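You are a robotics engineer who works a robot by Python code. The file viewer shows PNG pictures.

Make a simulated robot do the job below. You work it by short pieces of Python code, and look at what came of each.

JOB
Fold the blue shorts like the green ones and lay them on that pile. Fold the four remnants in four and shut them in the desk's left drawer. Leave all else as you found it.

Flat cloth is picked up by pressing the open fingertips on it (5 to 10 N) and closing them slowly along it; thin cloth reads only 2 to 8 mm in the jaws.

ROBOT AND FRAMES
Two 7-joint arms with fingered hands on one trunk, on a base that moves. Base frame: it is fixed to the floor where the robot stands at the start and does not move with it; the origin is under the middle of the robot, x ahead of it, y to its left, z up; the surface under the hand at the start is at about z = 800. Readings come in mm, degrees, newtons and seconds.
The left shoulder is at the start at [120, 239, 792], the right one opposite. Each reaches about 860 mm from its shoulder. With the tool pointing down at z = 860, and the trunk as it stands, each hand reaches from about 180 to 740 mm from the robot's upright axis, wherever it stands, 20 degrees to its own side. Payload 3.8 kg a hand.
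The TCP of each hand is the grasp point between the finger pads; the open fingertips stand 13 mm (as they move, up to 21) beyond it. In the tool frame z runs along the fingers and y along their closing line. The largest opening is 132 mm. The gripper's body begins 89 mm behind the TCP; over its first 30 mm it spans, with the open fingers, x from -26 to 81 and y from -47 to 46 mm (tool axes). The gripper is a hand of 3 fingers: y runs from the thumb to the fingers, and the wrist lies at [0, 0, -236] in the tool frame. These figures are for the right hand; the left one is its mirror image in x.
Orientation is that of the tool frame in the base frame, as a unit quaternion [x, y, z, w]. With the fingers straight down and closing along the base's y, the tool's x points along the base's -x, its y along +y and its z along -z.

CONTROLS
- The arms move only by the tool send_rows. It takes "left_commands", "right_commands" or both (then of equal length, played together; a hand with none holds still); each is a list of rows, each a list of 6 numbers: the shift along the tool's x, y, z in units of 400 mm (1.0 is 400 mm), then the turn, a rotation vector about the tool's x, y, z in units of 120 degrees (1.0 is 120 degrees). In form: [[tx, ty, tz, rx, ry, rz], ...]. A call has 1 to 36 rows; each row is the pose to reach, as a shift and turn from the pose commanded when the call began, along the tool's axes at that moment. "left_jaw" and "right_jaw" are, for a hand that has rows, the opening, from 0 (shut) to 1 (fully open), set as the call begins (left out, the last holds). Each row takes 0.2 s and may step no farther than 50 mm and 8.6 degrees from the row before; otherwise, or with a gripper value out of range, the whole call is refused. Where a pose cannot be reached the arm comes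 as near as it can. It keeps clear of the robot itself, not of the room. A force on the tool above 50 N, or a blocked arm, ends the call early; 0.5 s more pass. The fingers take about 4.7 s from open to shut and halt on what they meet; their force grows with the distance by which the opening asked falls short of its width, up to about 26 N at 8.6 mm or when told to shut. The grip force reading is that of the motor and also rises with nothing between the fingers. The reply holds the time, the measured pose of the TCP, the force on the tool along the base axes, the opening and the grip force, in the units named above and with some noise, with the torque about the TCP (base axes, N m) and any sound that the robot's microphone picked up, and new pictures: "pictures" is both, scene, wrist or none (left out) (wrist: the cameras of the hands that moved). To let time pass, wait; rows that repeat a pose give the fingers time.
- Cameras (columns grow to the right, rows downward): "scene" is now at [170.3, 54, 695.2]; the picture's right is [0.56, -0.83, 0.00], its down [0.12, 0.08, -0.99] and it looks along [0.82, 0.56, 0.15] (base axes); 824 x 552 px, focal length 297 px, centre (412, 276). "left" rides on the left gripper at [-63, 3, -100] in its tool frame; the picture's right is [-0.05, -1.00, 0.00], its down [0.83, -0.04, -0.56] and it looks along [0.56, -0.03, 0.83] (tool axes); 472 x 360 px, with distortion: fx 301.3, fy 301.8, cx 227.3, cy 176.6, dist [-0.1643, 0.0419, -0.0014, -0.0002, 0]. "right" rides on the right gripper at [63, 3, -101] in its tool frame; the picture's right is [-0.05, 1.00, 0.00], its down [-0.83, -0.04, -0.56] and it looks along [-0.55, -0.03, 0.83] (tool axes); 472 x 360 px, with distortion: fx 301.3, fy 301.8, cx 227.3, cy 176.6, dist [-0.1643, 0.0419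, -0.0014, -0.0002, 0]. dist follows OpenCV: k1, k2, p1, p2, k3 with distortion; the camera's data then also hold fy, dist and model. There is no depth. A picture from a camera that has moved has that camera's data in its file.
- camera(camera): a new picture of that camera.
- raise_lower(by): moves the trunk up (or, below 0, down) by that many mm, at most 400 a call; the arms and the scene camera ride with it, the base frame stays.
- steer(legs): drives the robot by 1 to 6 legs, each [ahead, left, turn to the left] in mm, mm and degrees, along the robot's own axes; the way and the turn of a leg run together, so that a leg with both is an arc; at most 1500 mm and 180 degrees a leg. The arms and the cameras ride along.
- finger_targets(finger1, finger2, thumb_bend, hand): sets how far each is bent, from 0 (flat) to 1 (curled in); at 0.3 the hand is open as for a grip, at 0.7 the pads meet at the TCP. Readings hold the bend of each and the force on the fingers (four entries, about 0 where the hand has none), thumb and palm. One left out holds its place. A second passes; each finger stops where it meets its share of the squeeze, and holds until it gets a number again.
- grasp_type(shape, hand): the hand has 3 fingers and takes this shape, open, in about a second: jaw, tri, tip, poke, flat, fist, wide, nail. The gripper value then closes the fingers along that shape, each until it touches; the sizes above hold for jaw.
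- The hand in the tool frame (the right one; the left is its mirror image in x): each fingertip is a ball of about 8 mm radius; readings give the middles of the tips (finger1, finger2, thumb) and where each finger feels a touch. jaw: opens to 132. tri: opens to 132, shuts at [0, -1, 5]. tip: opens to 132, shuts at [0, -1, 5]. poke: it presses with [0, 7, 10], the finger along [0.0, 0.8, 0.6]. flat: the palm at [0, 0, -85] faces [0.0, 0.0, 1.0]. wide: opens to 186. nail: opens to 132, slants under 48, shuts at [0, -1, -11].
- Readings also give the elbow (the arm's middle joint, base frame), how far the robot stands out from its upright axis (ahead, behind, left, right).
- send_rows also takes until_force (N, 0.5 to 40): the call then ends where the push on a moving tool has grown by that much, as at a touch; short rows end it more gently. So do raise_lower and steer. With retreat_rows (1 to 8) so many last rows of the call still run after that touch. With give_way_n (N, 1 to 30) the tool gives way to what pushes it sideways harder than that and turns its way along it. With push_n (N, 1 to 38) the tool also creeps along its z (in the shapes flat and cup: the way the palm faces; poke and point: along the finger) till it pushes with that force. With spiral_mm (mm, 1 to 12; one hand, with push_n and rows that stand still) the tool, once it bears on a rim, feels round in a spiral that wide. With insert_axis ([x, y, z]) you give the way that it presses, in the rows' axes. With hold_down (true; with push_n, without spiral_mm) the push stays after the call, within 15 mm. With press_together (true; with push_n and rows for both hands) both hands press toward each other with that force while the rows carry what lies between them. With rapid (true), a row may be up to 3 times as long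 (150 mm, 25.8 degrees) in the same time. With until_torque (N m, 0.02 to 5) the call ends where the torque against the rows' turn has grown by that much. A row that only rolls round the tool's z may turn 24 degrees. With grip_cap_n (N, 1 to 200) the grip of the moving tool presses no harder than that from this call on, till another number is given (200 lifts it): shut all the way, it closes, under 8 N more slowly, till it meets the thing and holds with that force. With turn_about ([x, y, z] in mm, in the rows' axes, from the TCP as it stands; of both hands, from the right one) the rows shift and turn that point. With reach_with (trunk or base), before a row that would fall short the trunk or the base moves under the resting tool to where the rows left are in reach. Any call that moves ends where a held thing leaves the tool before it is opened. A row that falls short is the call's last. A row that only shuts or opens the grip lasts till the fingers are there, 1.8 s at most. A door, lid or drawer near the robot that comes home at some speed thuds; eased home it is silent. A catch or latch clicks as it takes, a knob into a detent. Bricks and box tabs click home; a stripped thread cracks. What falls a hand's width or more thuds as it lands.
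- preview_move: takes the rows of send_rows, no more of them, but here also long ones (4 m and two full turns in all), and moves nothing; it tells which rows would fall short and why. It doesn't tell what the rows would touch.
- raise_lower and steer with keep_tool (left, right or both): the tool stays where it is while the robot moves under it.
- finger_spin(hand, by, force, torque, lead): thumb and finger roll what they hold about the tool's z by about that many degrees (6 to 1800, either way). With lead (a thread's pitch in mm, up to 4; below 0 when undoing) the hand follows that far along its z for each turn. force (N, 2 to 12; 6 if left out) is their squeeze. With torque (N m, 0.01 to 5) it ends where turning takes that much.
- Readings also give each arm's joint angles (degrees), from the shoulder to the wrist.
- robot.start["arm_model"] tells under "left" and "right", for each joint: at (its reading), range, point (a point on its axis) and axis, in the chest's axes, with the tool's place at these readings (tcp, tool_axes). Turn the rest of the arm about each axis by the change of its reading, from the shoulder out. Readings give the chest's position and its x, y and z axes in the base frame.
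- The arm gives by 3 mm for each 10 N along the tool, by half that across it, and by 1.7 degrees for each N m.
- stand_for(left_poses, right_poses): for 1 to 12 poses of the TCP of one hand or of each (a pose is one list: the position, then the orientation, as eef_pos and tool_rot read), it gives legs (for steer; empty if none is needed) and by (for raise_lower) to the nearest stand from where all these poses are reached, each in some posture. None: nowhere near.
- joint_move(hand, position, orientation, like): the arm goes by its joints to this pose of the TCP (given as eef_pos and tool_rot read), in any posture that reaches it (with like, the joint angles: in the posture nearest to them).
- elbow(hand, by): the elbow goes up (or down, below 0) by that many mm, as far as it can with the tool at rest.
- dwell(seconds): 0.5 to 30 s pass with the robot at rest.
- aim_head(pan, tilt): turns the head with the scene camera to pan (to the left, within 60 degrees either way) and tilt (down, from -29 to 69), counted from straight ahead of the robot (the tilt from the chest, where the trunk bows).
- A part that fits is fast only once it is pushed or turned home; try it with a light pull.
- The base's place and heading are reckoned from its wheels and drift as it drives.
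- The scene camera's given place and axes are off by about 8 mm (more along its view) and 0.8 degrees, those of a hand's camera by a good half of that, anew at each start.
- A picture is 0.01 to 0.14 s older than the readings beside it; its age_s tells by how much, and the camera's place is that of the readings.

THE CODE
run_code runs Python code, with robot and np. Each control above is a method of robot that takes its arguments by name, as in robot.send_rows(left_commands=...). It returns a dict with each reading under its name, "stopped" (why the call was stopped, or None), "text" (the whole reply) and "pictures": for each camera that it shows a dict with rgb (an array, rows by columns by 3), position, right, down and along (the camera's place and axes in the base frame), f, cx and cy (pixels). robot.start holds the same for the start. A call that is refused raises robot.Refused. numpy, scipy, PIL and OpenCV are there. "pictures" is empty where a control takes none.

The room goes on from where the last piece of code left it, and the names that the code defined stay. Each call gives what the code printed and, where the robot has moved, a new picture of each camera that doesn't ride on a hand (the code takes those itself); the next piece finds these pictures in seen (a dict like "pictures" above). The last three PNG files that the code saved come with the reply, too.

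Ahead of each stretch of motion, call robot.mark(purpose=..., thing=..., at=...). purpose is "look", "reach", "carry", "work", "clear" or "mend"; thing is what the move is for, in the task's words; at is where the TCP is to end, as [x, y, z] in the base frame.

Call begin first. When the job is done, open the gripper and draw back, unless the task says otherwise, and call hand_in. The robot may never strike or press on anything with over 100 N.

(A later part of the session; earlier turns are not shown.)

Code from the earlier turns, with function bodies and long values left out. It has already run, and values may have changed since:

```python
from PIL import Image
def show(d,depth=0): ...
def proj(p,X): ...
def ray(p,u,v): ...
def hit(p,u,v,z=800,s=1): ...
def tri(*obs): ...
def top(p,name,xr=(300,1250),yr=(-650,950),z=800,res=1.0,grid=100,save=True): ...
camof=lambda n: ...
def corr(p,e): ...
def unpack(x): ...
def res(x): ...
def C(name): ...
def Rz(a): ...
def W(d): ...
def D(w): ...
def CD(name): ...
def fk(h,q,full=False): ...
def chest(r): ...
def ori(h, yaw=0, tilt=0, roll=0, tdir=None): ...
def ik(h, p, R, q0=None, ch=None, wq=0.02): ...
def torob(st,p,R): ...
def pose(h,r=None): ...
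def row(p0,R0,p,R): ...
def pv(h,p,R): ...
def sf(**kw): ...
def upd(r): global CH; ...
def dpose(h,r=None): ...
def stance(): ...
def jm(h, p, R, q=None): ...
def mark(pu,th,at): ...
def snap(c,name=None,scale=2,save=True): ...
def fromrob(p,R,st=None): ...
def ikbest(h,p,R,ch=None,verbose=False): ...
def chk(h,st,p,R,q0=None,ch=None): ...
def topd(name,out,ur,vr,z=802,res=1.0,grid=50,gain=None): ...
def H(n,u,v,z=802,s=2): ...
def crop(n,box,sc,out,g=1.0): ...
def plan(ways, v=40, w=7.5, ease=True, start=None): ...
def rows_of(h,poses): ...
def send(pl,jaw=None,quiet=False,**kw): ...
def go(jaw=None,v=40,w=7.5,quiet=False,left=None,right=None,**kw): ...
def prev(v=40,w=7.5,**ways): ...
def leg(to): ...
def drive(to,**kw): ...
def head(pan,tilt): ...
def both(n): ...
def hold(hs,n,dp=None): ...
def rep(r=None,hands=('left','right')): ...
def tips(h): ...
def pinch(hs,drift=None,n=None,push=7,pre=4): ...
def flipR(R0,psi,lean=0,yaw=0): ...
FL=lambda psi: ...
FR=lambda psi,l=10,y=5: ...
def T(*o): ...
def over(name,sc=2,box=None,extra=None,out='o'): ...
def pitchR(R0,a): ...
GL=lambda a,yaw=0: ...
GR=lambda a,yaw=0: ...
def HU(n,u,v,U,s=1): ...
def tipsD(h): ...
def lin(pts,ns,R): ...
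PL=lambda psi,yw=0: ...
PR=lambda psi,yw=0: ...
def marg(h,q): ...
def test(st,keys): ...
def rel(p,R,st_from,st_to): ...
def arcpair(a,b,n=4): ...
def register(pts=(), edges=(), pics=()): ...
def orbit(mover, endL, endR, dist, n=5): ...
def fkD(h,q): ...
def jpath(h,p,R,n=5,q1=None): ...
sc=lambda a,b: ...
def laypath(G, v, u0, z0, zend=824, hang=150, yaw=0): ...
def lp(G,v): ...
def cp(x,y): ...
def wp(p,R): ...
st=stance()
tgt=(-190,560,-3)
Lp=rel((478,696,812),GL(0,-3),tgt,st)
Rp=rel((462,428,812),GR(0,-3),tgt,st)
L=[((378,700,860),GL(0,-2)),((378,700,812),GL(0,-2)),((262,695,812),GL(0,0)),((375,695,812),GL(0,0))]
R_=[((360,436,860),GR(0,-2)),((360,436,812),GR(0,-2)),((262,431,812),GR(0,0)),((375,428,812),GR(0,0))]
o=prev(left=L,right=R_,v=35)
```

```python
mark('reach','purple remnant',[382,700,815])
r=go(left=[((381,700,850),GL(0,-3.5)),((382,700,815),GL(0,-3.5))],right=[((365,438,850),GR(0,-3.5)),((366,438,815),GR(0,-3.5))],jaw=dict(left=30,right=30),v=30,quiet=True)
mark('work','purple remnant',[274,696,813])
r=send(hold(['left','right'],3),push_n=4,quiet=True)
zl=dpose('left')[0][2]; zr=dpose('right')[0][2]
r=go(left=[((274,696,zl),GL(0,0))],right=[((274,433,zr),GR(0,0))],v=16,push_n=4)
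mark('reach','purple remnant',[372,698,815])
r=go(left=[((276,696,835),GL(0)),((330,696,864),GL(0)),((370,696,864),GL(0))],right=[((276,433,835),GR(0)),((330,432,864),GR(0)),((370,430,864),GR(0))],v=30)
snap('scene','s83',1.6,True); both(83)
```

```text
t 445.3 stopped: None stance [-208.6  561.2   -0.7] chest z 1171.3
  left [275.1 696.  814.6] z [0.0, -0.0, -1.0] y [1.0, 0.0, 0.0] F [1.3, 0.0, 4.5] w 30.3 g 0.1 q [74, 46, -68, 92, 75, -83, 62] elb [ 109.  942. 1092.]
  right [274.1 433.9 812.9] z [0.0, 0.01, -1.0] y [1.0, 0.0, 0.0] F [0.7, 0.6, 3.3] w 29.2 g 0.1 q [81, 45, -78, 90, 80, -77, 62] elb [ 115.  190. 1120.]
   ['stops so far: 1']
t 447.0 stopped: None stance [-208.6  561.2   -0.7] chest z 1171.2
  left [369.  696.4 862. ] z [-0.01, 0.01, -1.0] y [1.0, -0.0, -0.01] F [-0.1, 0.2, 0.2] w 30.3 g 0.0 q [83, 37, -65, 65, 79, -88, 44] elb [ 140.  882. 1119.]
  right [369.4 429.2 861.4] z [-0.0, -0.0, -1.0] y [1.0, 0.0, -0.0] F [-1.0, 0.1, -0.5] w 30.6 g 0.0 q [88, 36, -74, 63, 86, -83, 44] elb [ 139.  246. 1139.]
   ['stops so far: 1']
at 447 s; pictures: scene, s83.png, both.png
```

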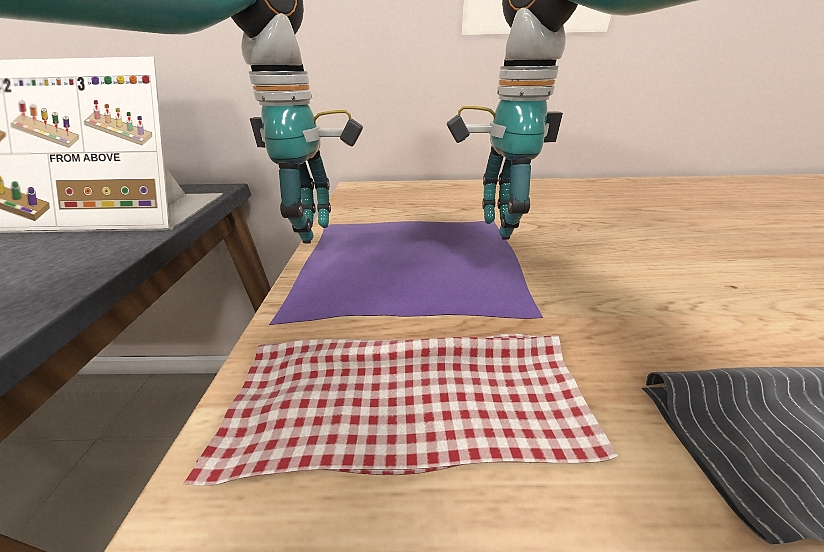

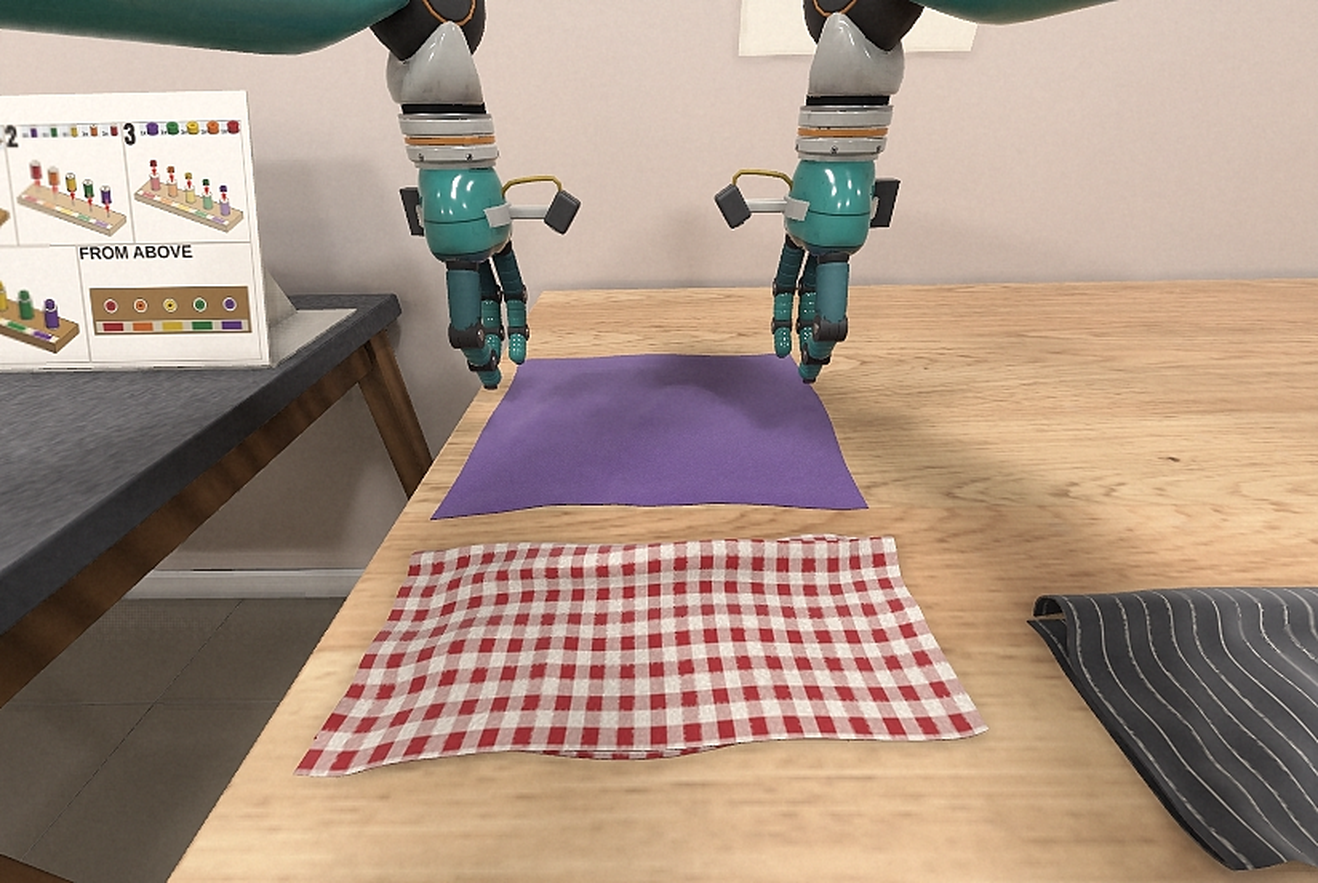

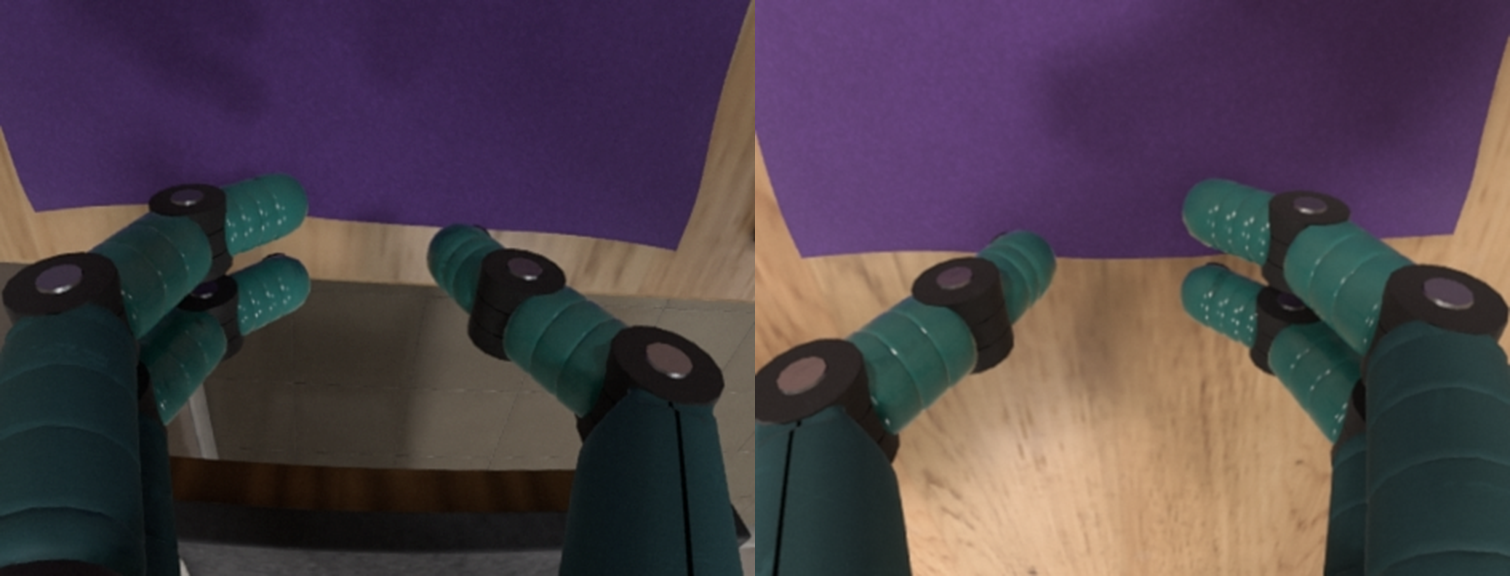

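```python
a,b,c=H('l83',677,250,802,1.6),H('l83',35,211,802,1.6),H('l83',370,222,802,1.6); print('L',a,b,(a+b)/2,c)
a,b,c=H('r83',48,257,802,1.6),H('r83',699,233,802,1.6),H('r83',370,258,802,1.6); print('R',a,b,(a+b)/2,c)
print(tipsD('left'),tipsD('right'))
# where the tips appear in the hand cameras against where they are said to be
for h,n in(('left','l83'),('right','r83')):
    q=CD(n)
    print(h,[np.round(np.array(proj(q,t))*1.6) for t in tipsD(h)])
```

```text
L [234.5 725.3 802. ] [500.6 719.5 802. ] [367.6 722.4 802. ] [366. 720. 802.]
R [240.5 407.  802. ] [504.1 404.2 802. ] [372.3 405.6 802. ] [371.6 398.8 802. ]
[[392.  683.4 856.5]
 [392.3 707.9 856.1]
 [345.2 696.1 858. ]] [[392.5 440.8 855.9]
 [392.3 417.6 855.9]
 [345.3 429.6 857.9]]
left [array([276., 188.]), array([280., 271.]), array([459., 243.])]
right [array([452., 219.]), array([447., 297.]), array([263., 271.])]
at 447 s; pictures: none, as the robot has not moved
```

```python
r=go(left=[((368.5,696,815),GL(0))],right=[((371,424,815),GR(0))],v=22,quiet=True)
mark('work','purple remnant',[368,696,812])
r=pinch(['left','right'],push=8,pre=3)
snap('scene','s84',1.6,True); both(84)
```

```text
pressed [(np.float64(813.0), [0.7, 1.3, 11.5]), (np.float64(812.4), [-1.3, -0.7, 12.1])]
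t 453.8 stopped: None stance [-208.6  561.2   -0.7] chest z 1171.1
  left [370.1 694.8 810.4] z [0.0, -0.0, -1.0] y [1.0, 0.0, 0.0] F [1.5, -0.8, 6.8] w 0.0 g 26.2 q [80, 34, -68, 61, 78, -82, 43] elb [ 136.  874. 1096.]
  right [371.9 424.5 812.1] z [0.0, 0.0, -1.0] y [1.0, 0.0, 0.0] F [-0.4, 0.8, 7.9] w 0.0 g 25.7 q [84, 33, -76, 58, 84, -78, 42] elb [ 136.  253. 1114.]
   ['stops so far: 1']
[('gap -9.2', [0.75, 0.75, 0.9]), ('gap 10.9', [0.72, 0.73, 0.7])]
at 455 s; pictures: scene, s84.png, both.png
```

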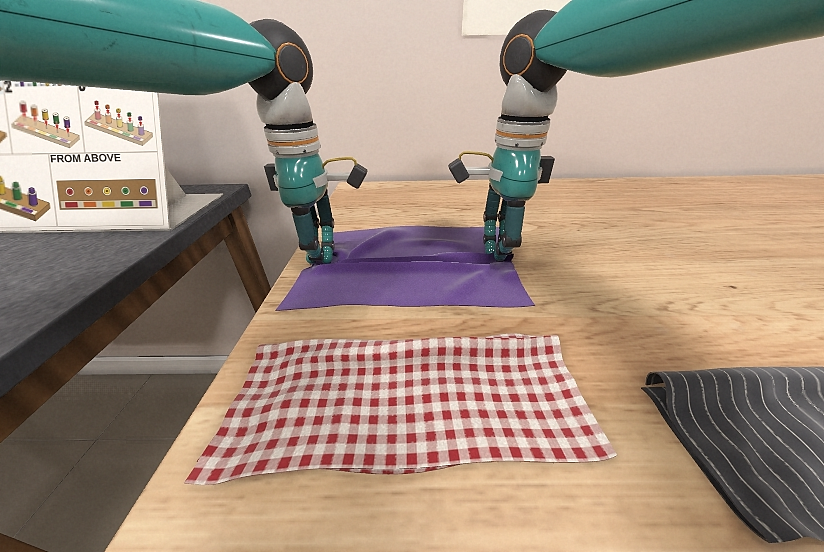

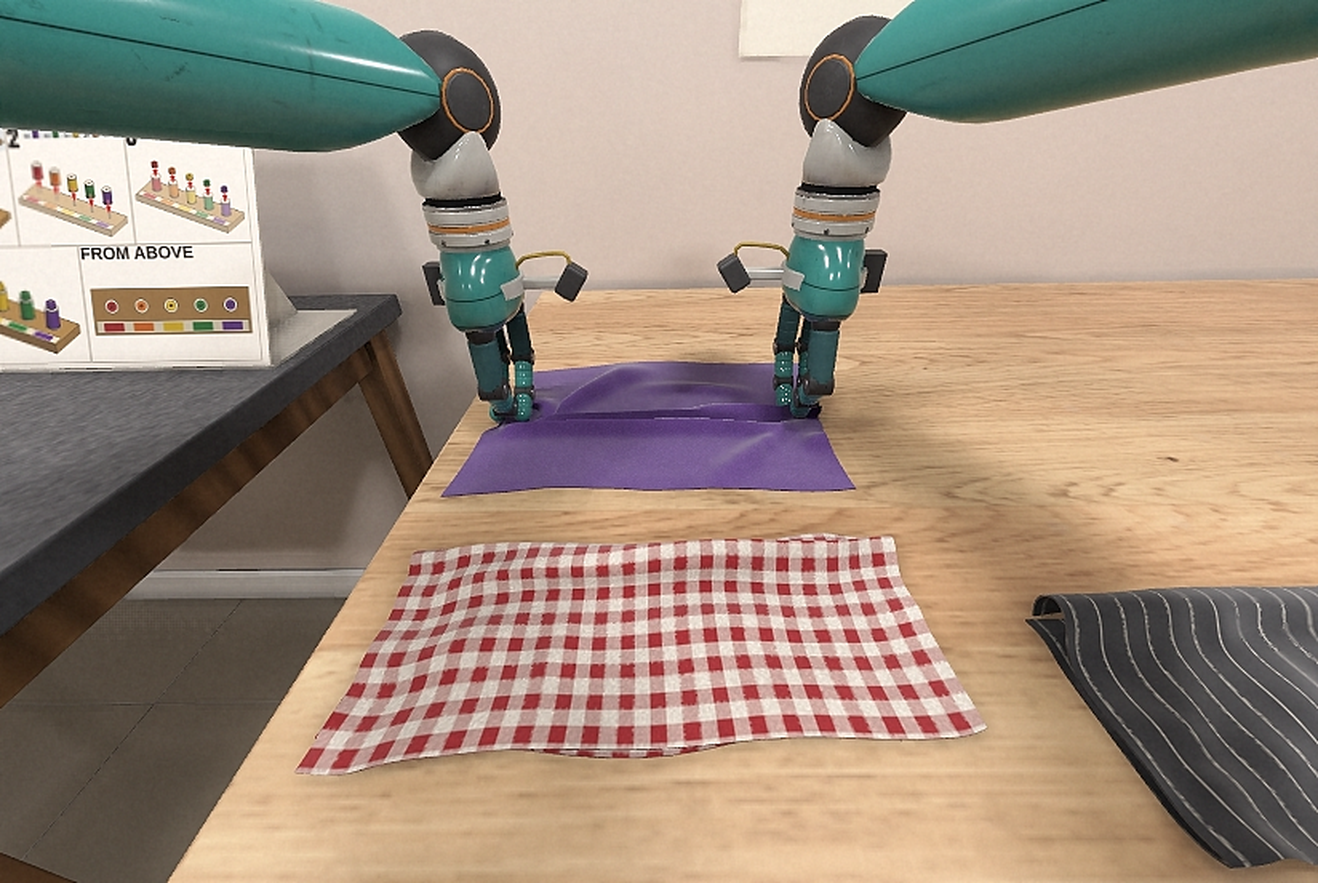

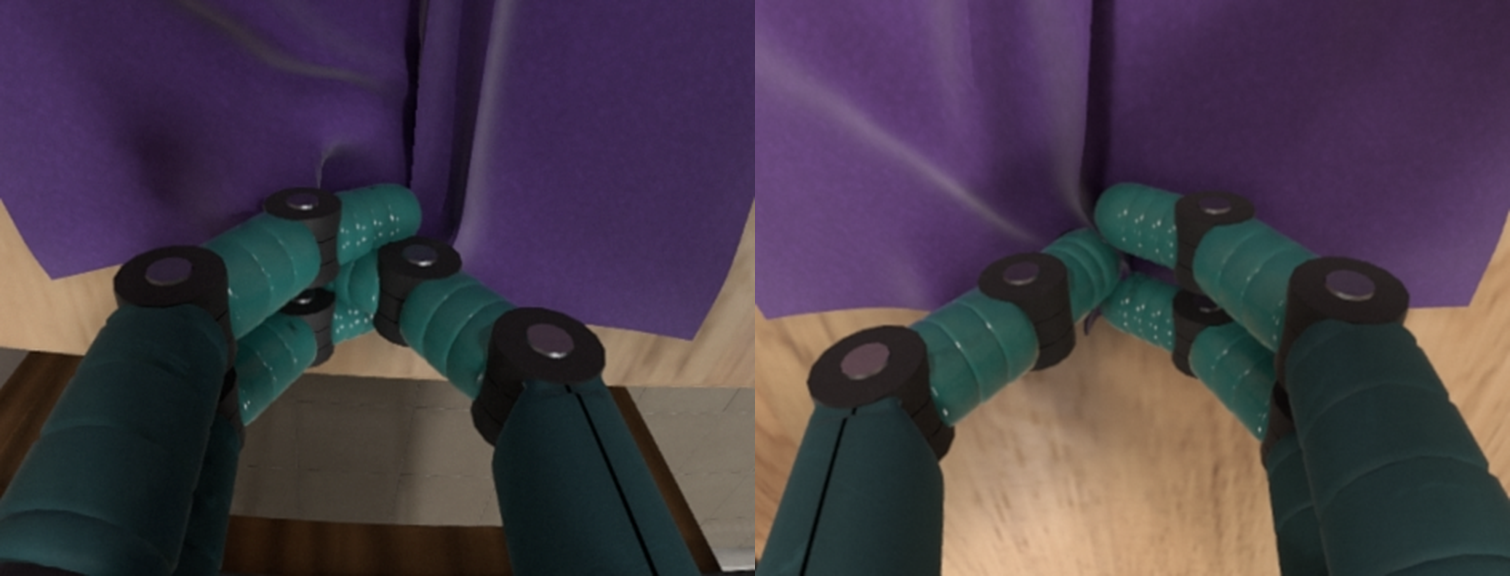

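```python
a=crop('l84',(160,40,320,230),4.6,None,2.2); b=crop('r84',(140,40,300,230),4.6,None,1.5)
im=Image.new('RGB',(a.width*2,a.height)); im.paste(a,(0,0)); im.paste(b,(a.width,0)); im.save('both.png')
crop('s84',(260,205,560,320),5,'a',1.2)
print('\n'.join(l for l in r['text'].split('\n') if l.startswith('left')))
print(H('l84',694,340,802,1.6),H('l84',52,280,802,1.6),H('r84',7,319,802,1.6),H('r84',714,306,802,1.6))
```

```text
left_eef_pos: [851.9, 787.9, 810.4]
left_tool_rot: [0.764, 0.645, 0.001, 0.002]
left_force: [1.5, -0.8, 6.8]
left_mean force: [1.57, -0.67, 8.0]
left_moment: [-0.07, 0.04, 0.0]
left_gripper_width: 0.0
left_finger_force: 26.2
left_shape: jaw
left_bend: [0.75, 0.75, 0.9]
left_finger forces: [0.0, 0.0, 0.0, 0.0, 0.0, 0.1]
left_fingertips: [[-12.1, -4.2, 1.4], [12.0, -3.1, 2.3], [-0.6, 5.6, -0.4]]
left_joint angles: [79.7, 34.3, -68.1, 61.2, 77.5, -81.5, 42.9]
left_elbow: [651.0, 1003.8, 1096.0]
left joints allow a turn about the tool's z of: [210.0, -130.0]
[258.8 728.2 802. ] [465.  715.3 802. ] [259.6 408.4 802. ] [481.1 400.5 802. ]
at 455 s; pictures: both.png, a.png
```

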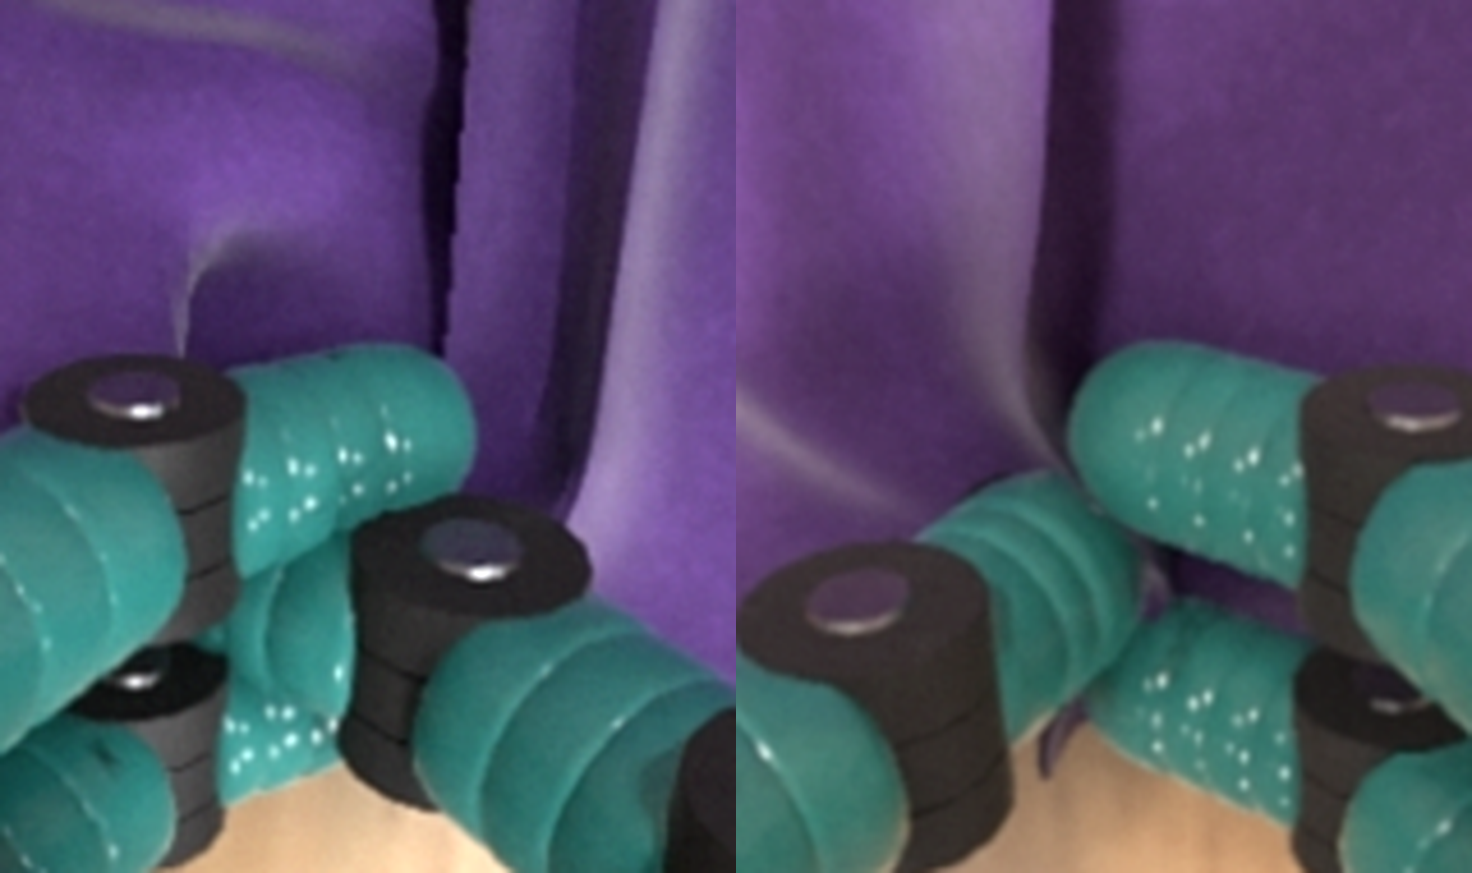

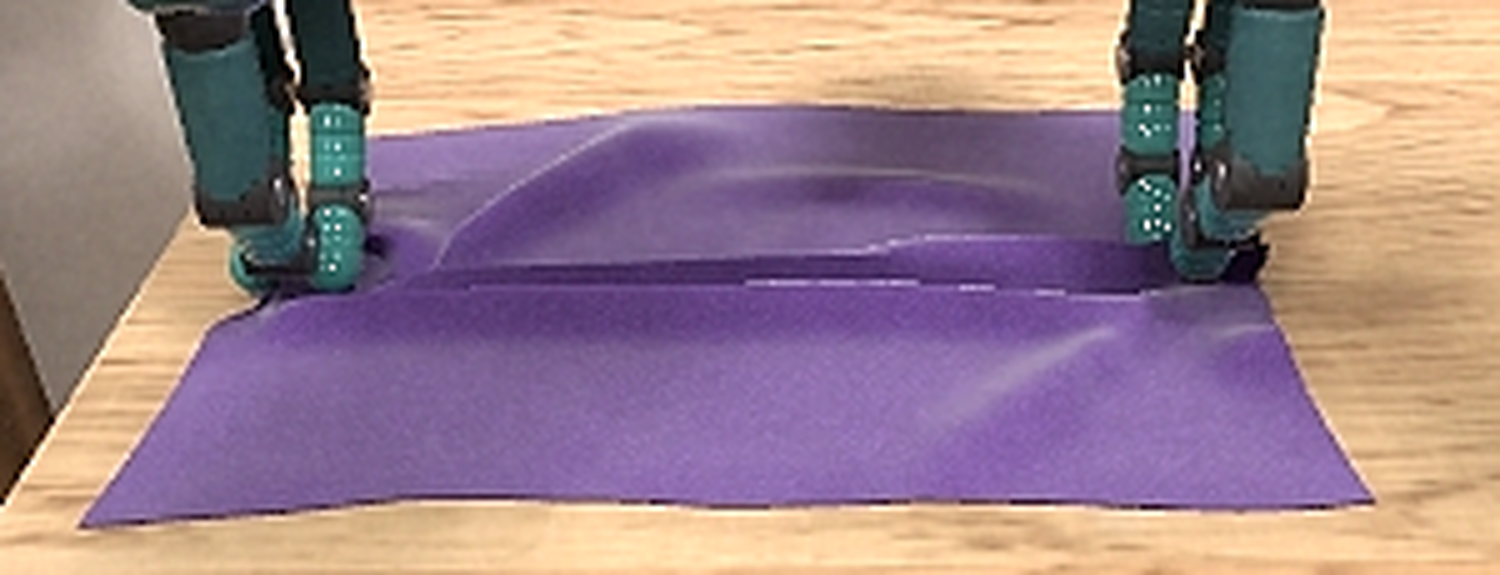

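```python
r=go(left=[((369,694,845),GL(0))],right=[((371,425,845),GR(0))],v=12)
print(tips('left'),tips('right'))
snap('scene','s85',1.6,False); crop('s85',(260,195,560,320),5,'a',1.2); both(85)
```

```text
t 457.8 stopped: None stance [-208.6  561.2   -0.7] chest z 1171.1
  left [367.2 694.7 840.3] z [0.0, 0.0, -1.0] y [1.0, 0.0, 0.0] F [0.0, 0.3, -0.1] w 0.0 g 2.8 q [81, 36, -67, 65, 78, -85, 45] elb [ 136.  882. 1109.]
  right [370.4 424.4 840.4] z [0.0, -0.0, -1.0] y [1.0, -0.01, 0.0] F [-0.6, 0.5, -0.4] w 0.0 g 26.0 q [86, 35, -75, 62, 85, -81, 44] elb [ 137.  245. 1128.]
   ['stops so far: 1']
('gap -5.3', [0.75, 0.75, 0.74]) ('gap 10.9', [0.72, 0.73, 0.7])
at 459 s; pictures: scene, a.png, both.png
```

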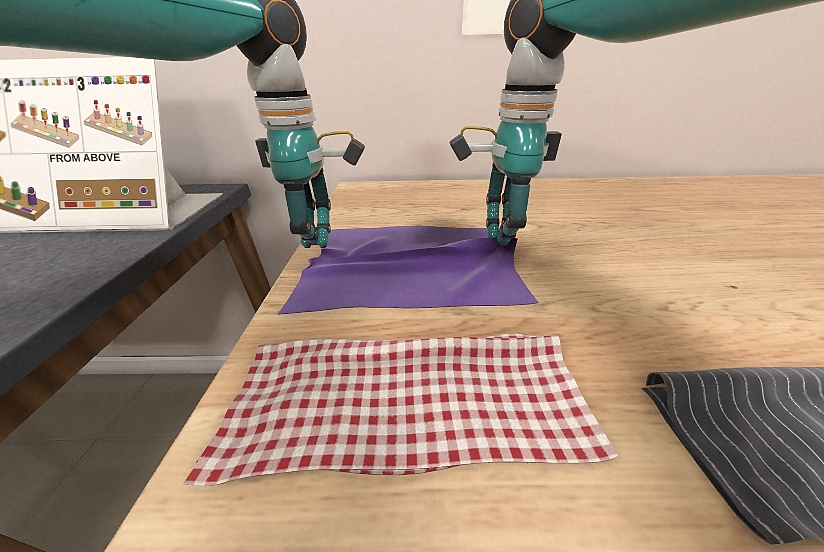

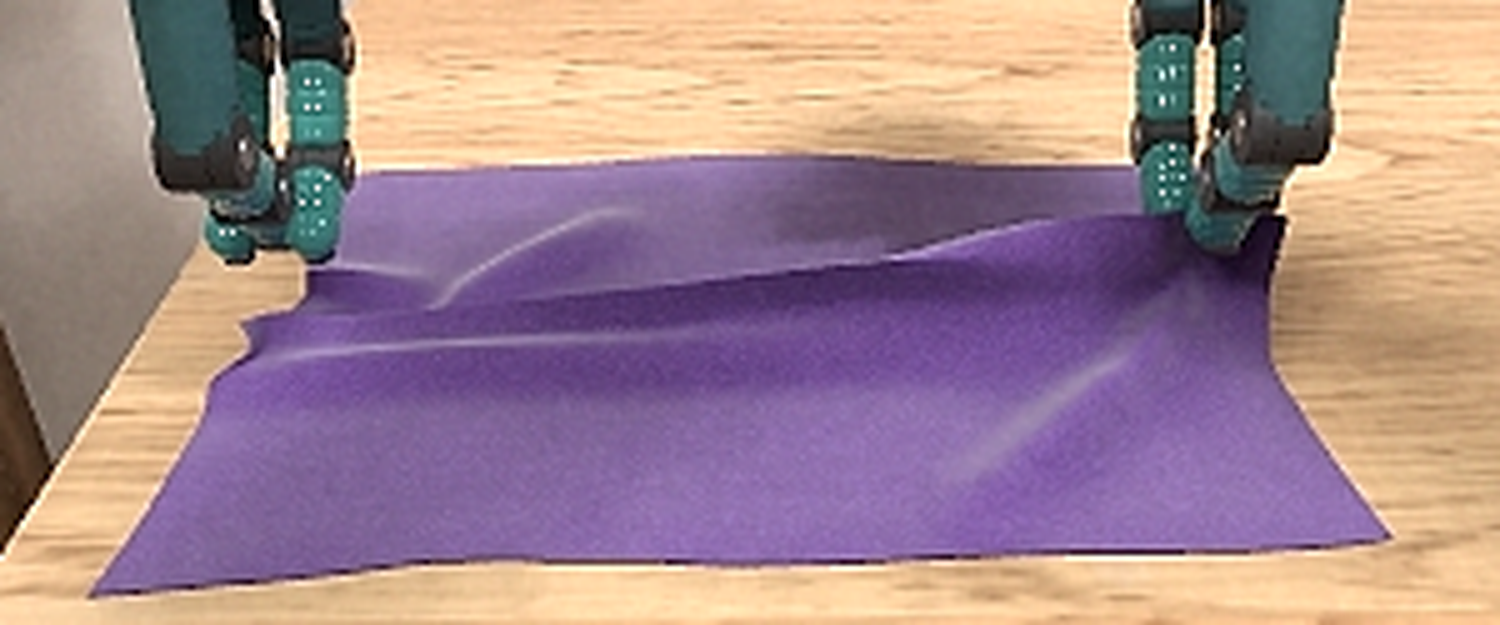

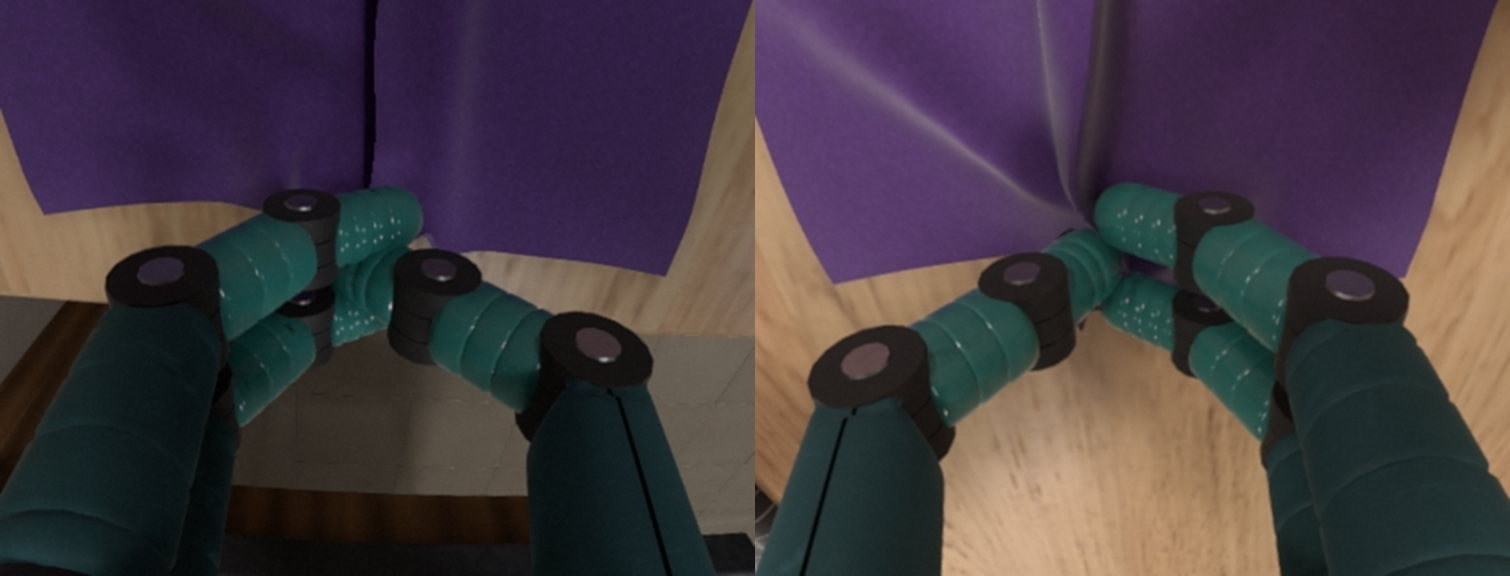

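```python
mark('mend','purple remnant',[366,684,815])
p,_=dpose('left')
r=send({'left':lin([p,(366,686,842),(366,686,842)],[5,3],GL(0))},jaw=dict(left=40))
snap('scene','s86',1.6,False); crop('s86',(260,195,560,320),5,'a',1.2); snap('left','l86',save=False); crop('l86',(0,0,472,240),3.2,'b',2.2)
```

```text
t 461.5 stopped: None stance [-208.6  561.2   -0.7] chest z 1171.1
  left [366.4 685.4 842.4] z [0.0, 0.0, -1.0] y [1.0, 0.0, 0.0] F [0.1, 0.5, -0.2] w 40.8 g 0.0 q [82, 36, -67, 65, 78, -85, 46] elb [ 138.  876. 1110.]
   ['stops so far: 1']
at 462 s; pictures: scene, a.png, b.png
```

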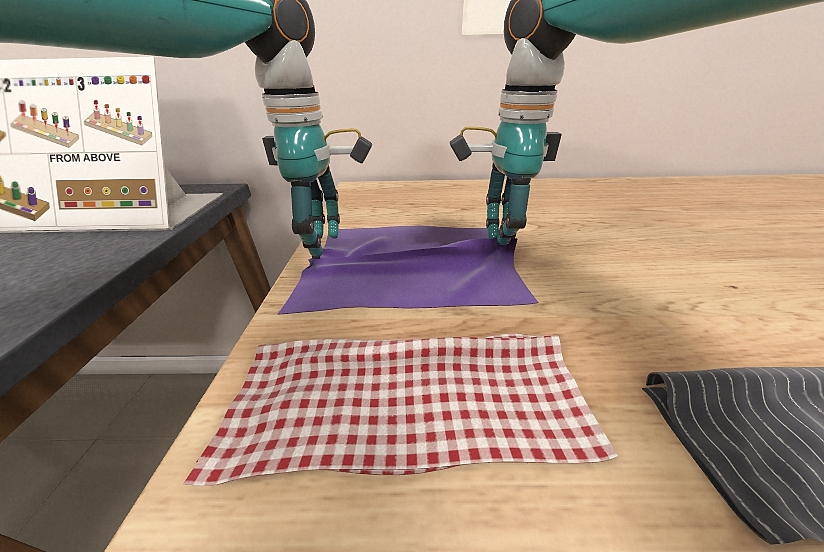

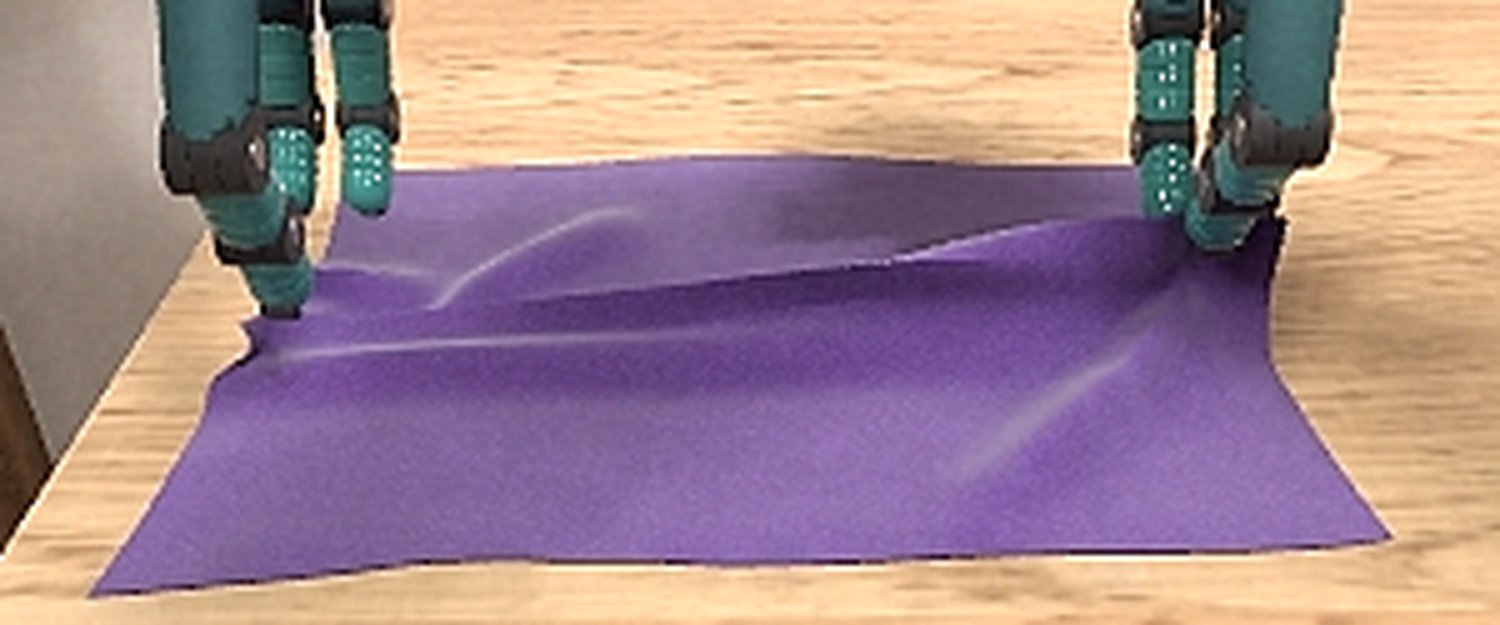

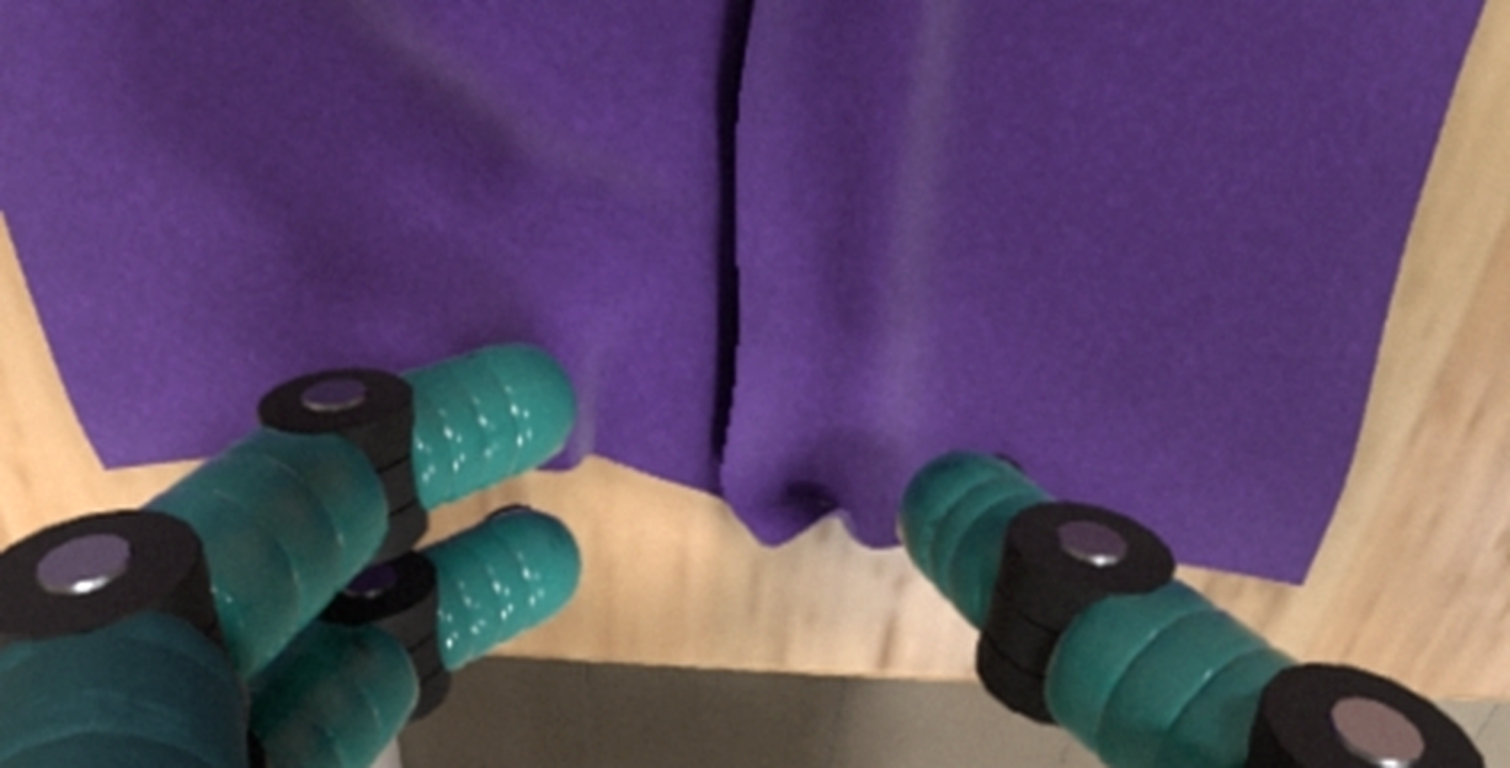

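```python
print('near',H('l86',1305,584,802,3.2),'far',H('l86',106,468,802,3.2))
for z in (804,810,816):
    print(z,'mountain',H('l86',736,350,z,3.2),H('l86',722,490,z,3.2),'tipcorner',H('l86',772,547,z,3.2),'dent',H('l86',840,511,z,3.2),'ridge2',H('l86',905,380,z,3.2))
print(T(('l86',772,547,3.2),('s86',260+243/5,195+322/5,1)))
```

```text
near [252.8 721.7 802. ] far [479.9 707.9 802. ]
804 mountain [366.7 681.1 804. ] [367.7 706.4 804. ] tipcorner [358.3 717.5 804. ] dent [347.1 709.4 804. ] ridge2 [339.4 684.6 804. ]
810 mountain [366.9 678.8 810. ] [367.8 703.  810. ] tipcorner [358.8 713.6 810. ] dent [348.1 705.9 810. ] ridge2 [340.8 682.1 810. ]
816 mountain [367.  676.4 816. ] [367.9 699.6 816. ] tipcorner [359.3 709.7 816. ] dent [349.1 702.4 816. ] ridge2 [342.1 679.6 816. ]
(array([359. , 712.5, 812.6]), array([0.5, 0.5]))
at 462 s; pictures: none, as the robot has not moved
```

```python
r=send({'left':lin([(366,686,842),(357,684,834),(357,684,815)],[2,2],GL(0))},jaw=dict(left=52),quiet=True)
r=pinch(['left'],push=7,pre=3)
snap('scene','s87',1.6,False); crop('s87',(260,195,560,320),5,'a',1.2); snap('left','l87',save=False); crop('l87',(0,0,472,240),3.2,'b',2.2)
```

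```text
pressed [(np.float64(813.0), [-0.8, 1.9, 8.1])]
t 472.6 stopped: None stance [-208.6  561.2   -0.7] chest z 1171.1
  left [357.7 683.8 814. ] z [-0.0, -0.0, -1.0] y [1.0, -0.0, -0.0] F [-0.5, 0.6, 7.7] w 0.0 g 25.8 q [79, 35, -67, 66, 76, -83, 46] elb [ 134.  878. 1093.]
   ['stops so far: 1']
[('gap 17.0', [0.7, 0.71, 0.7])]
at 473 s; pictures: scene, a.png, b.png
```

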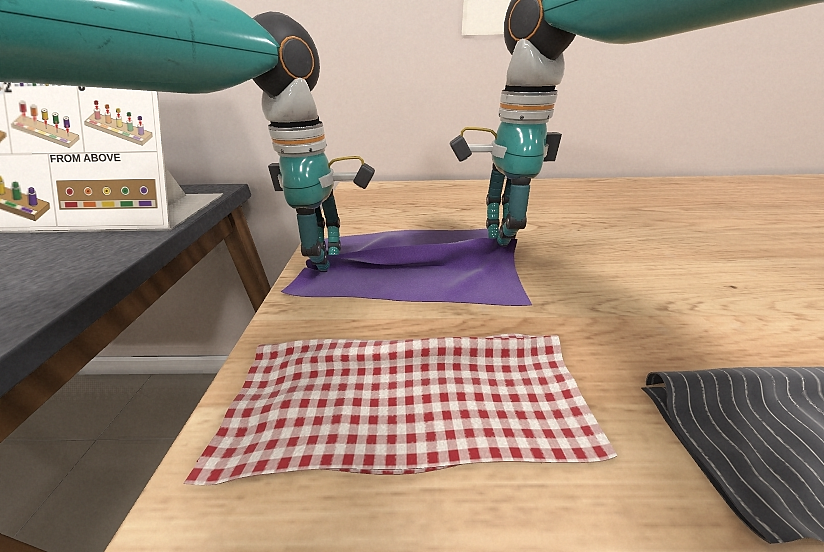

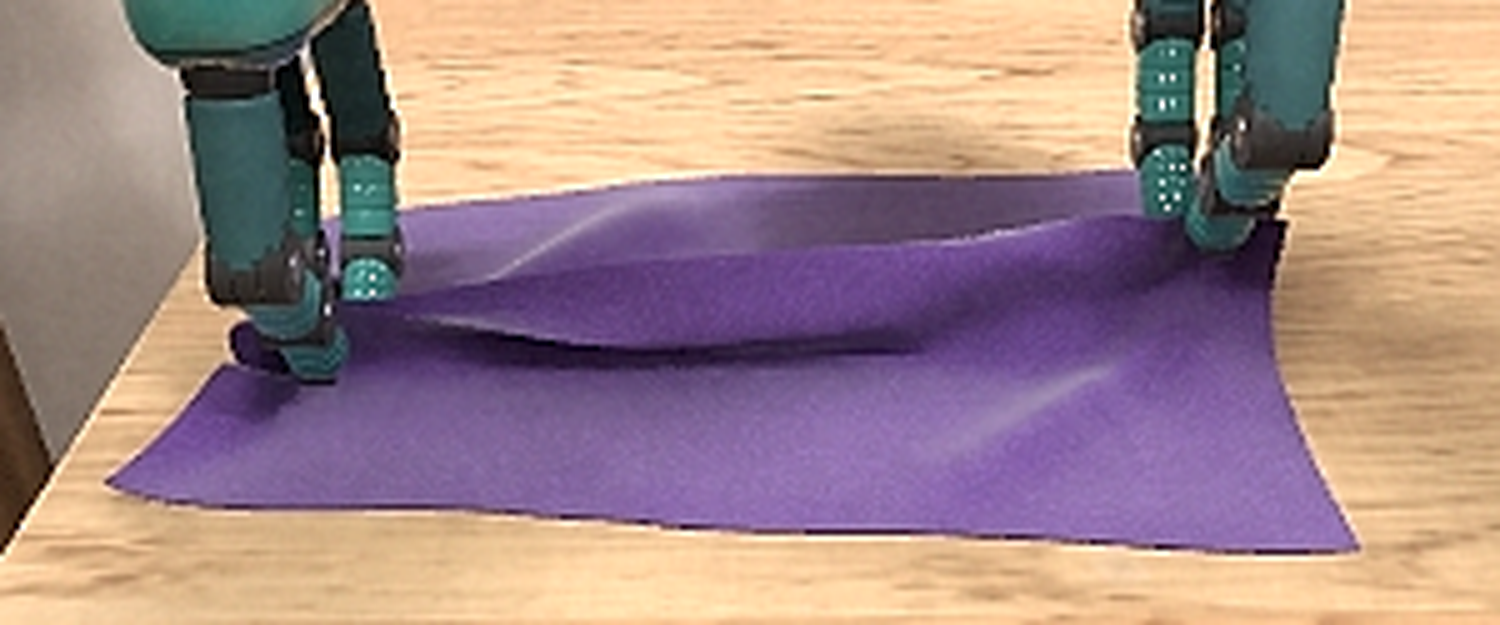

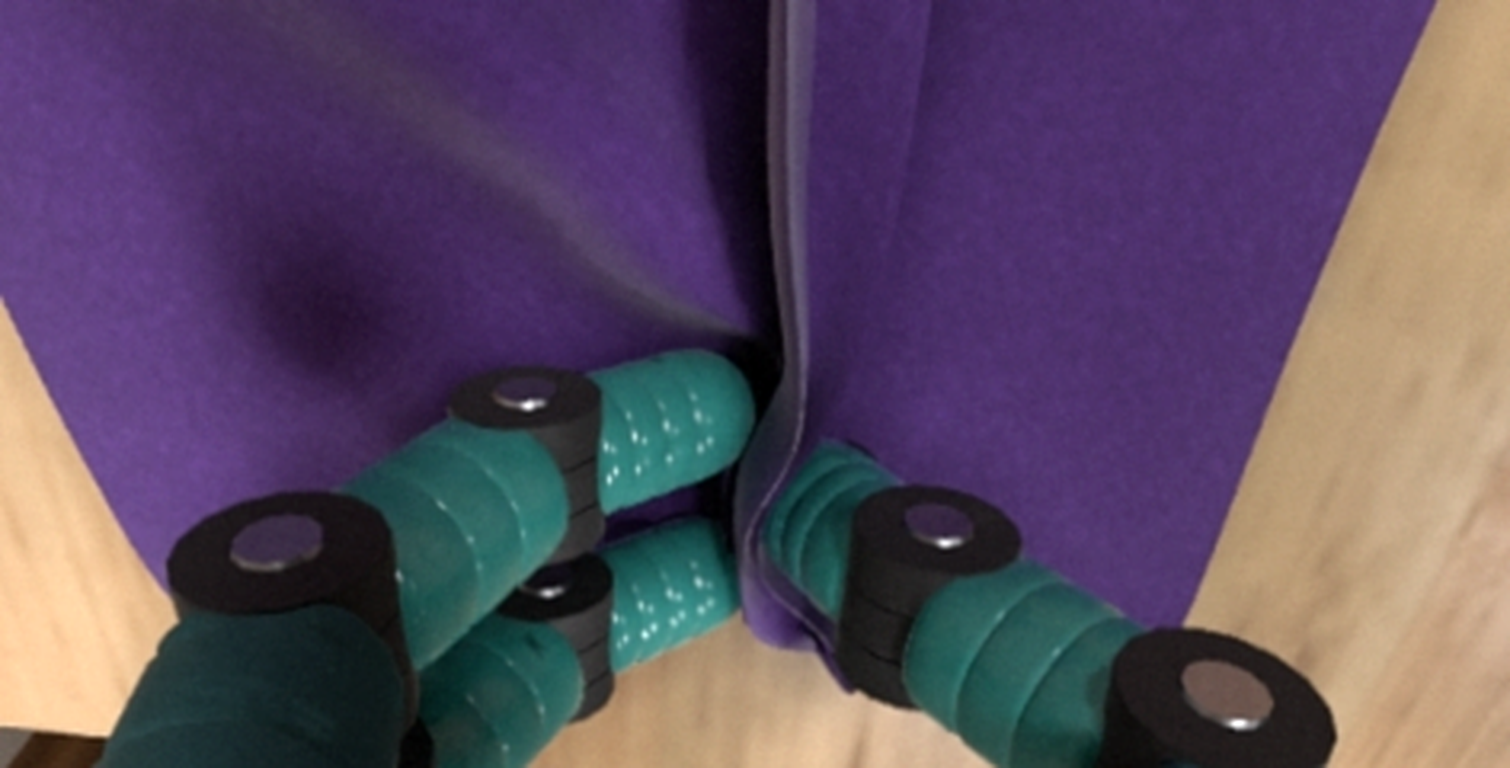

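```python
mark('work','purple remnant',[365,686,960])
L=[((360,685,850),GL(0)),((366,686,960),GL(0))]; R_=[((369,425,855),GR(0)),((366,425,960),GR(0))]
o=prev(left=L,right=R_,v=22); print(o['text'][:60])
r=go(left=L,right=R_,v=22)
print(tips('left'),tips('right'))
snap('scene','s88',1.6,False); crop('s88',(250,130,570,320),4.6,'a',1.2); both(88)
```

```text
9 rows: ['every row is in reach']
every row is in reach
left fingertips at the last pose, as n
t 476.6 stopped: None stance [-208.6  561.2   -0.7] chest z 1171.6
  left [365.5 686.4 957. ] z [0.0, 0.0, -1.0] y [1.0, -0.0, 0.0] F [0.2, 0.1, -0.1] w 0.0 g 25.9 q [90, 40, -62, 69, 84, -96, 47] elb [ 144.  884. 1166.]
  right [367.  424.6 960.3] z [-0.0, -0.0, -1.0] y [1.0, 0.0, -0.0] F [-0.7, 0.4, -0.2] w 0.0 g 26.1 q [95, 40, -71, 67, 90, -92, 46] elb [ 138.  233. 1190.]
   ['stops so far: 1']
('gap 15.6', [0.7, 0.71, 0.7]) ('gap 10.9', [0.72, 0.73, 0.7])
at 477 s; pictures: scene, a.png, both.png
```

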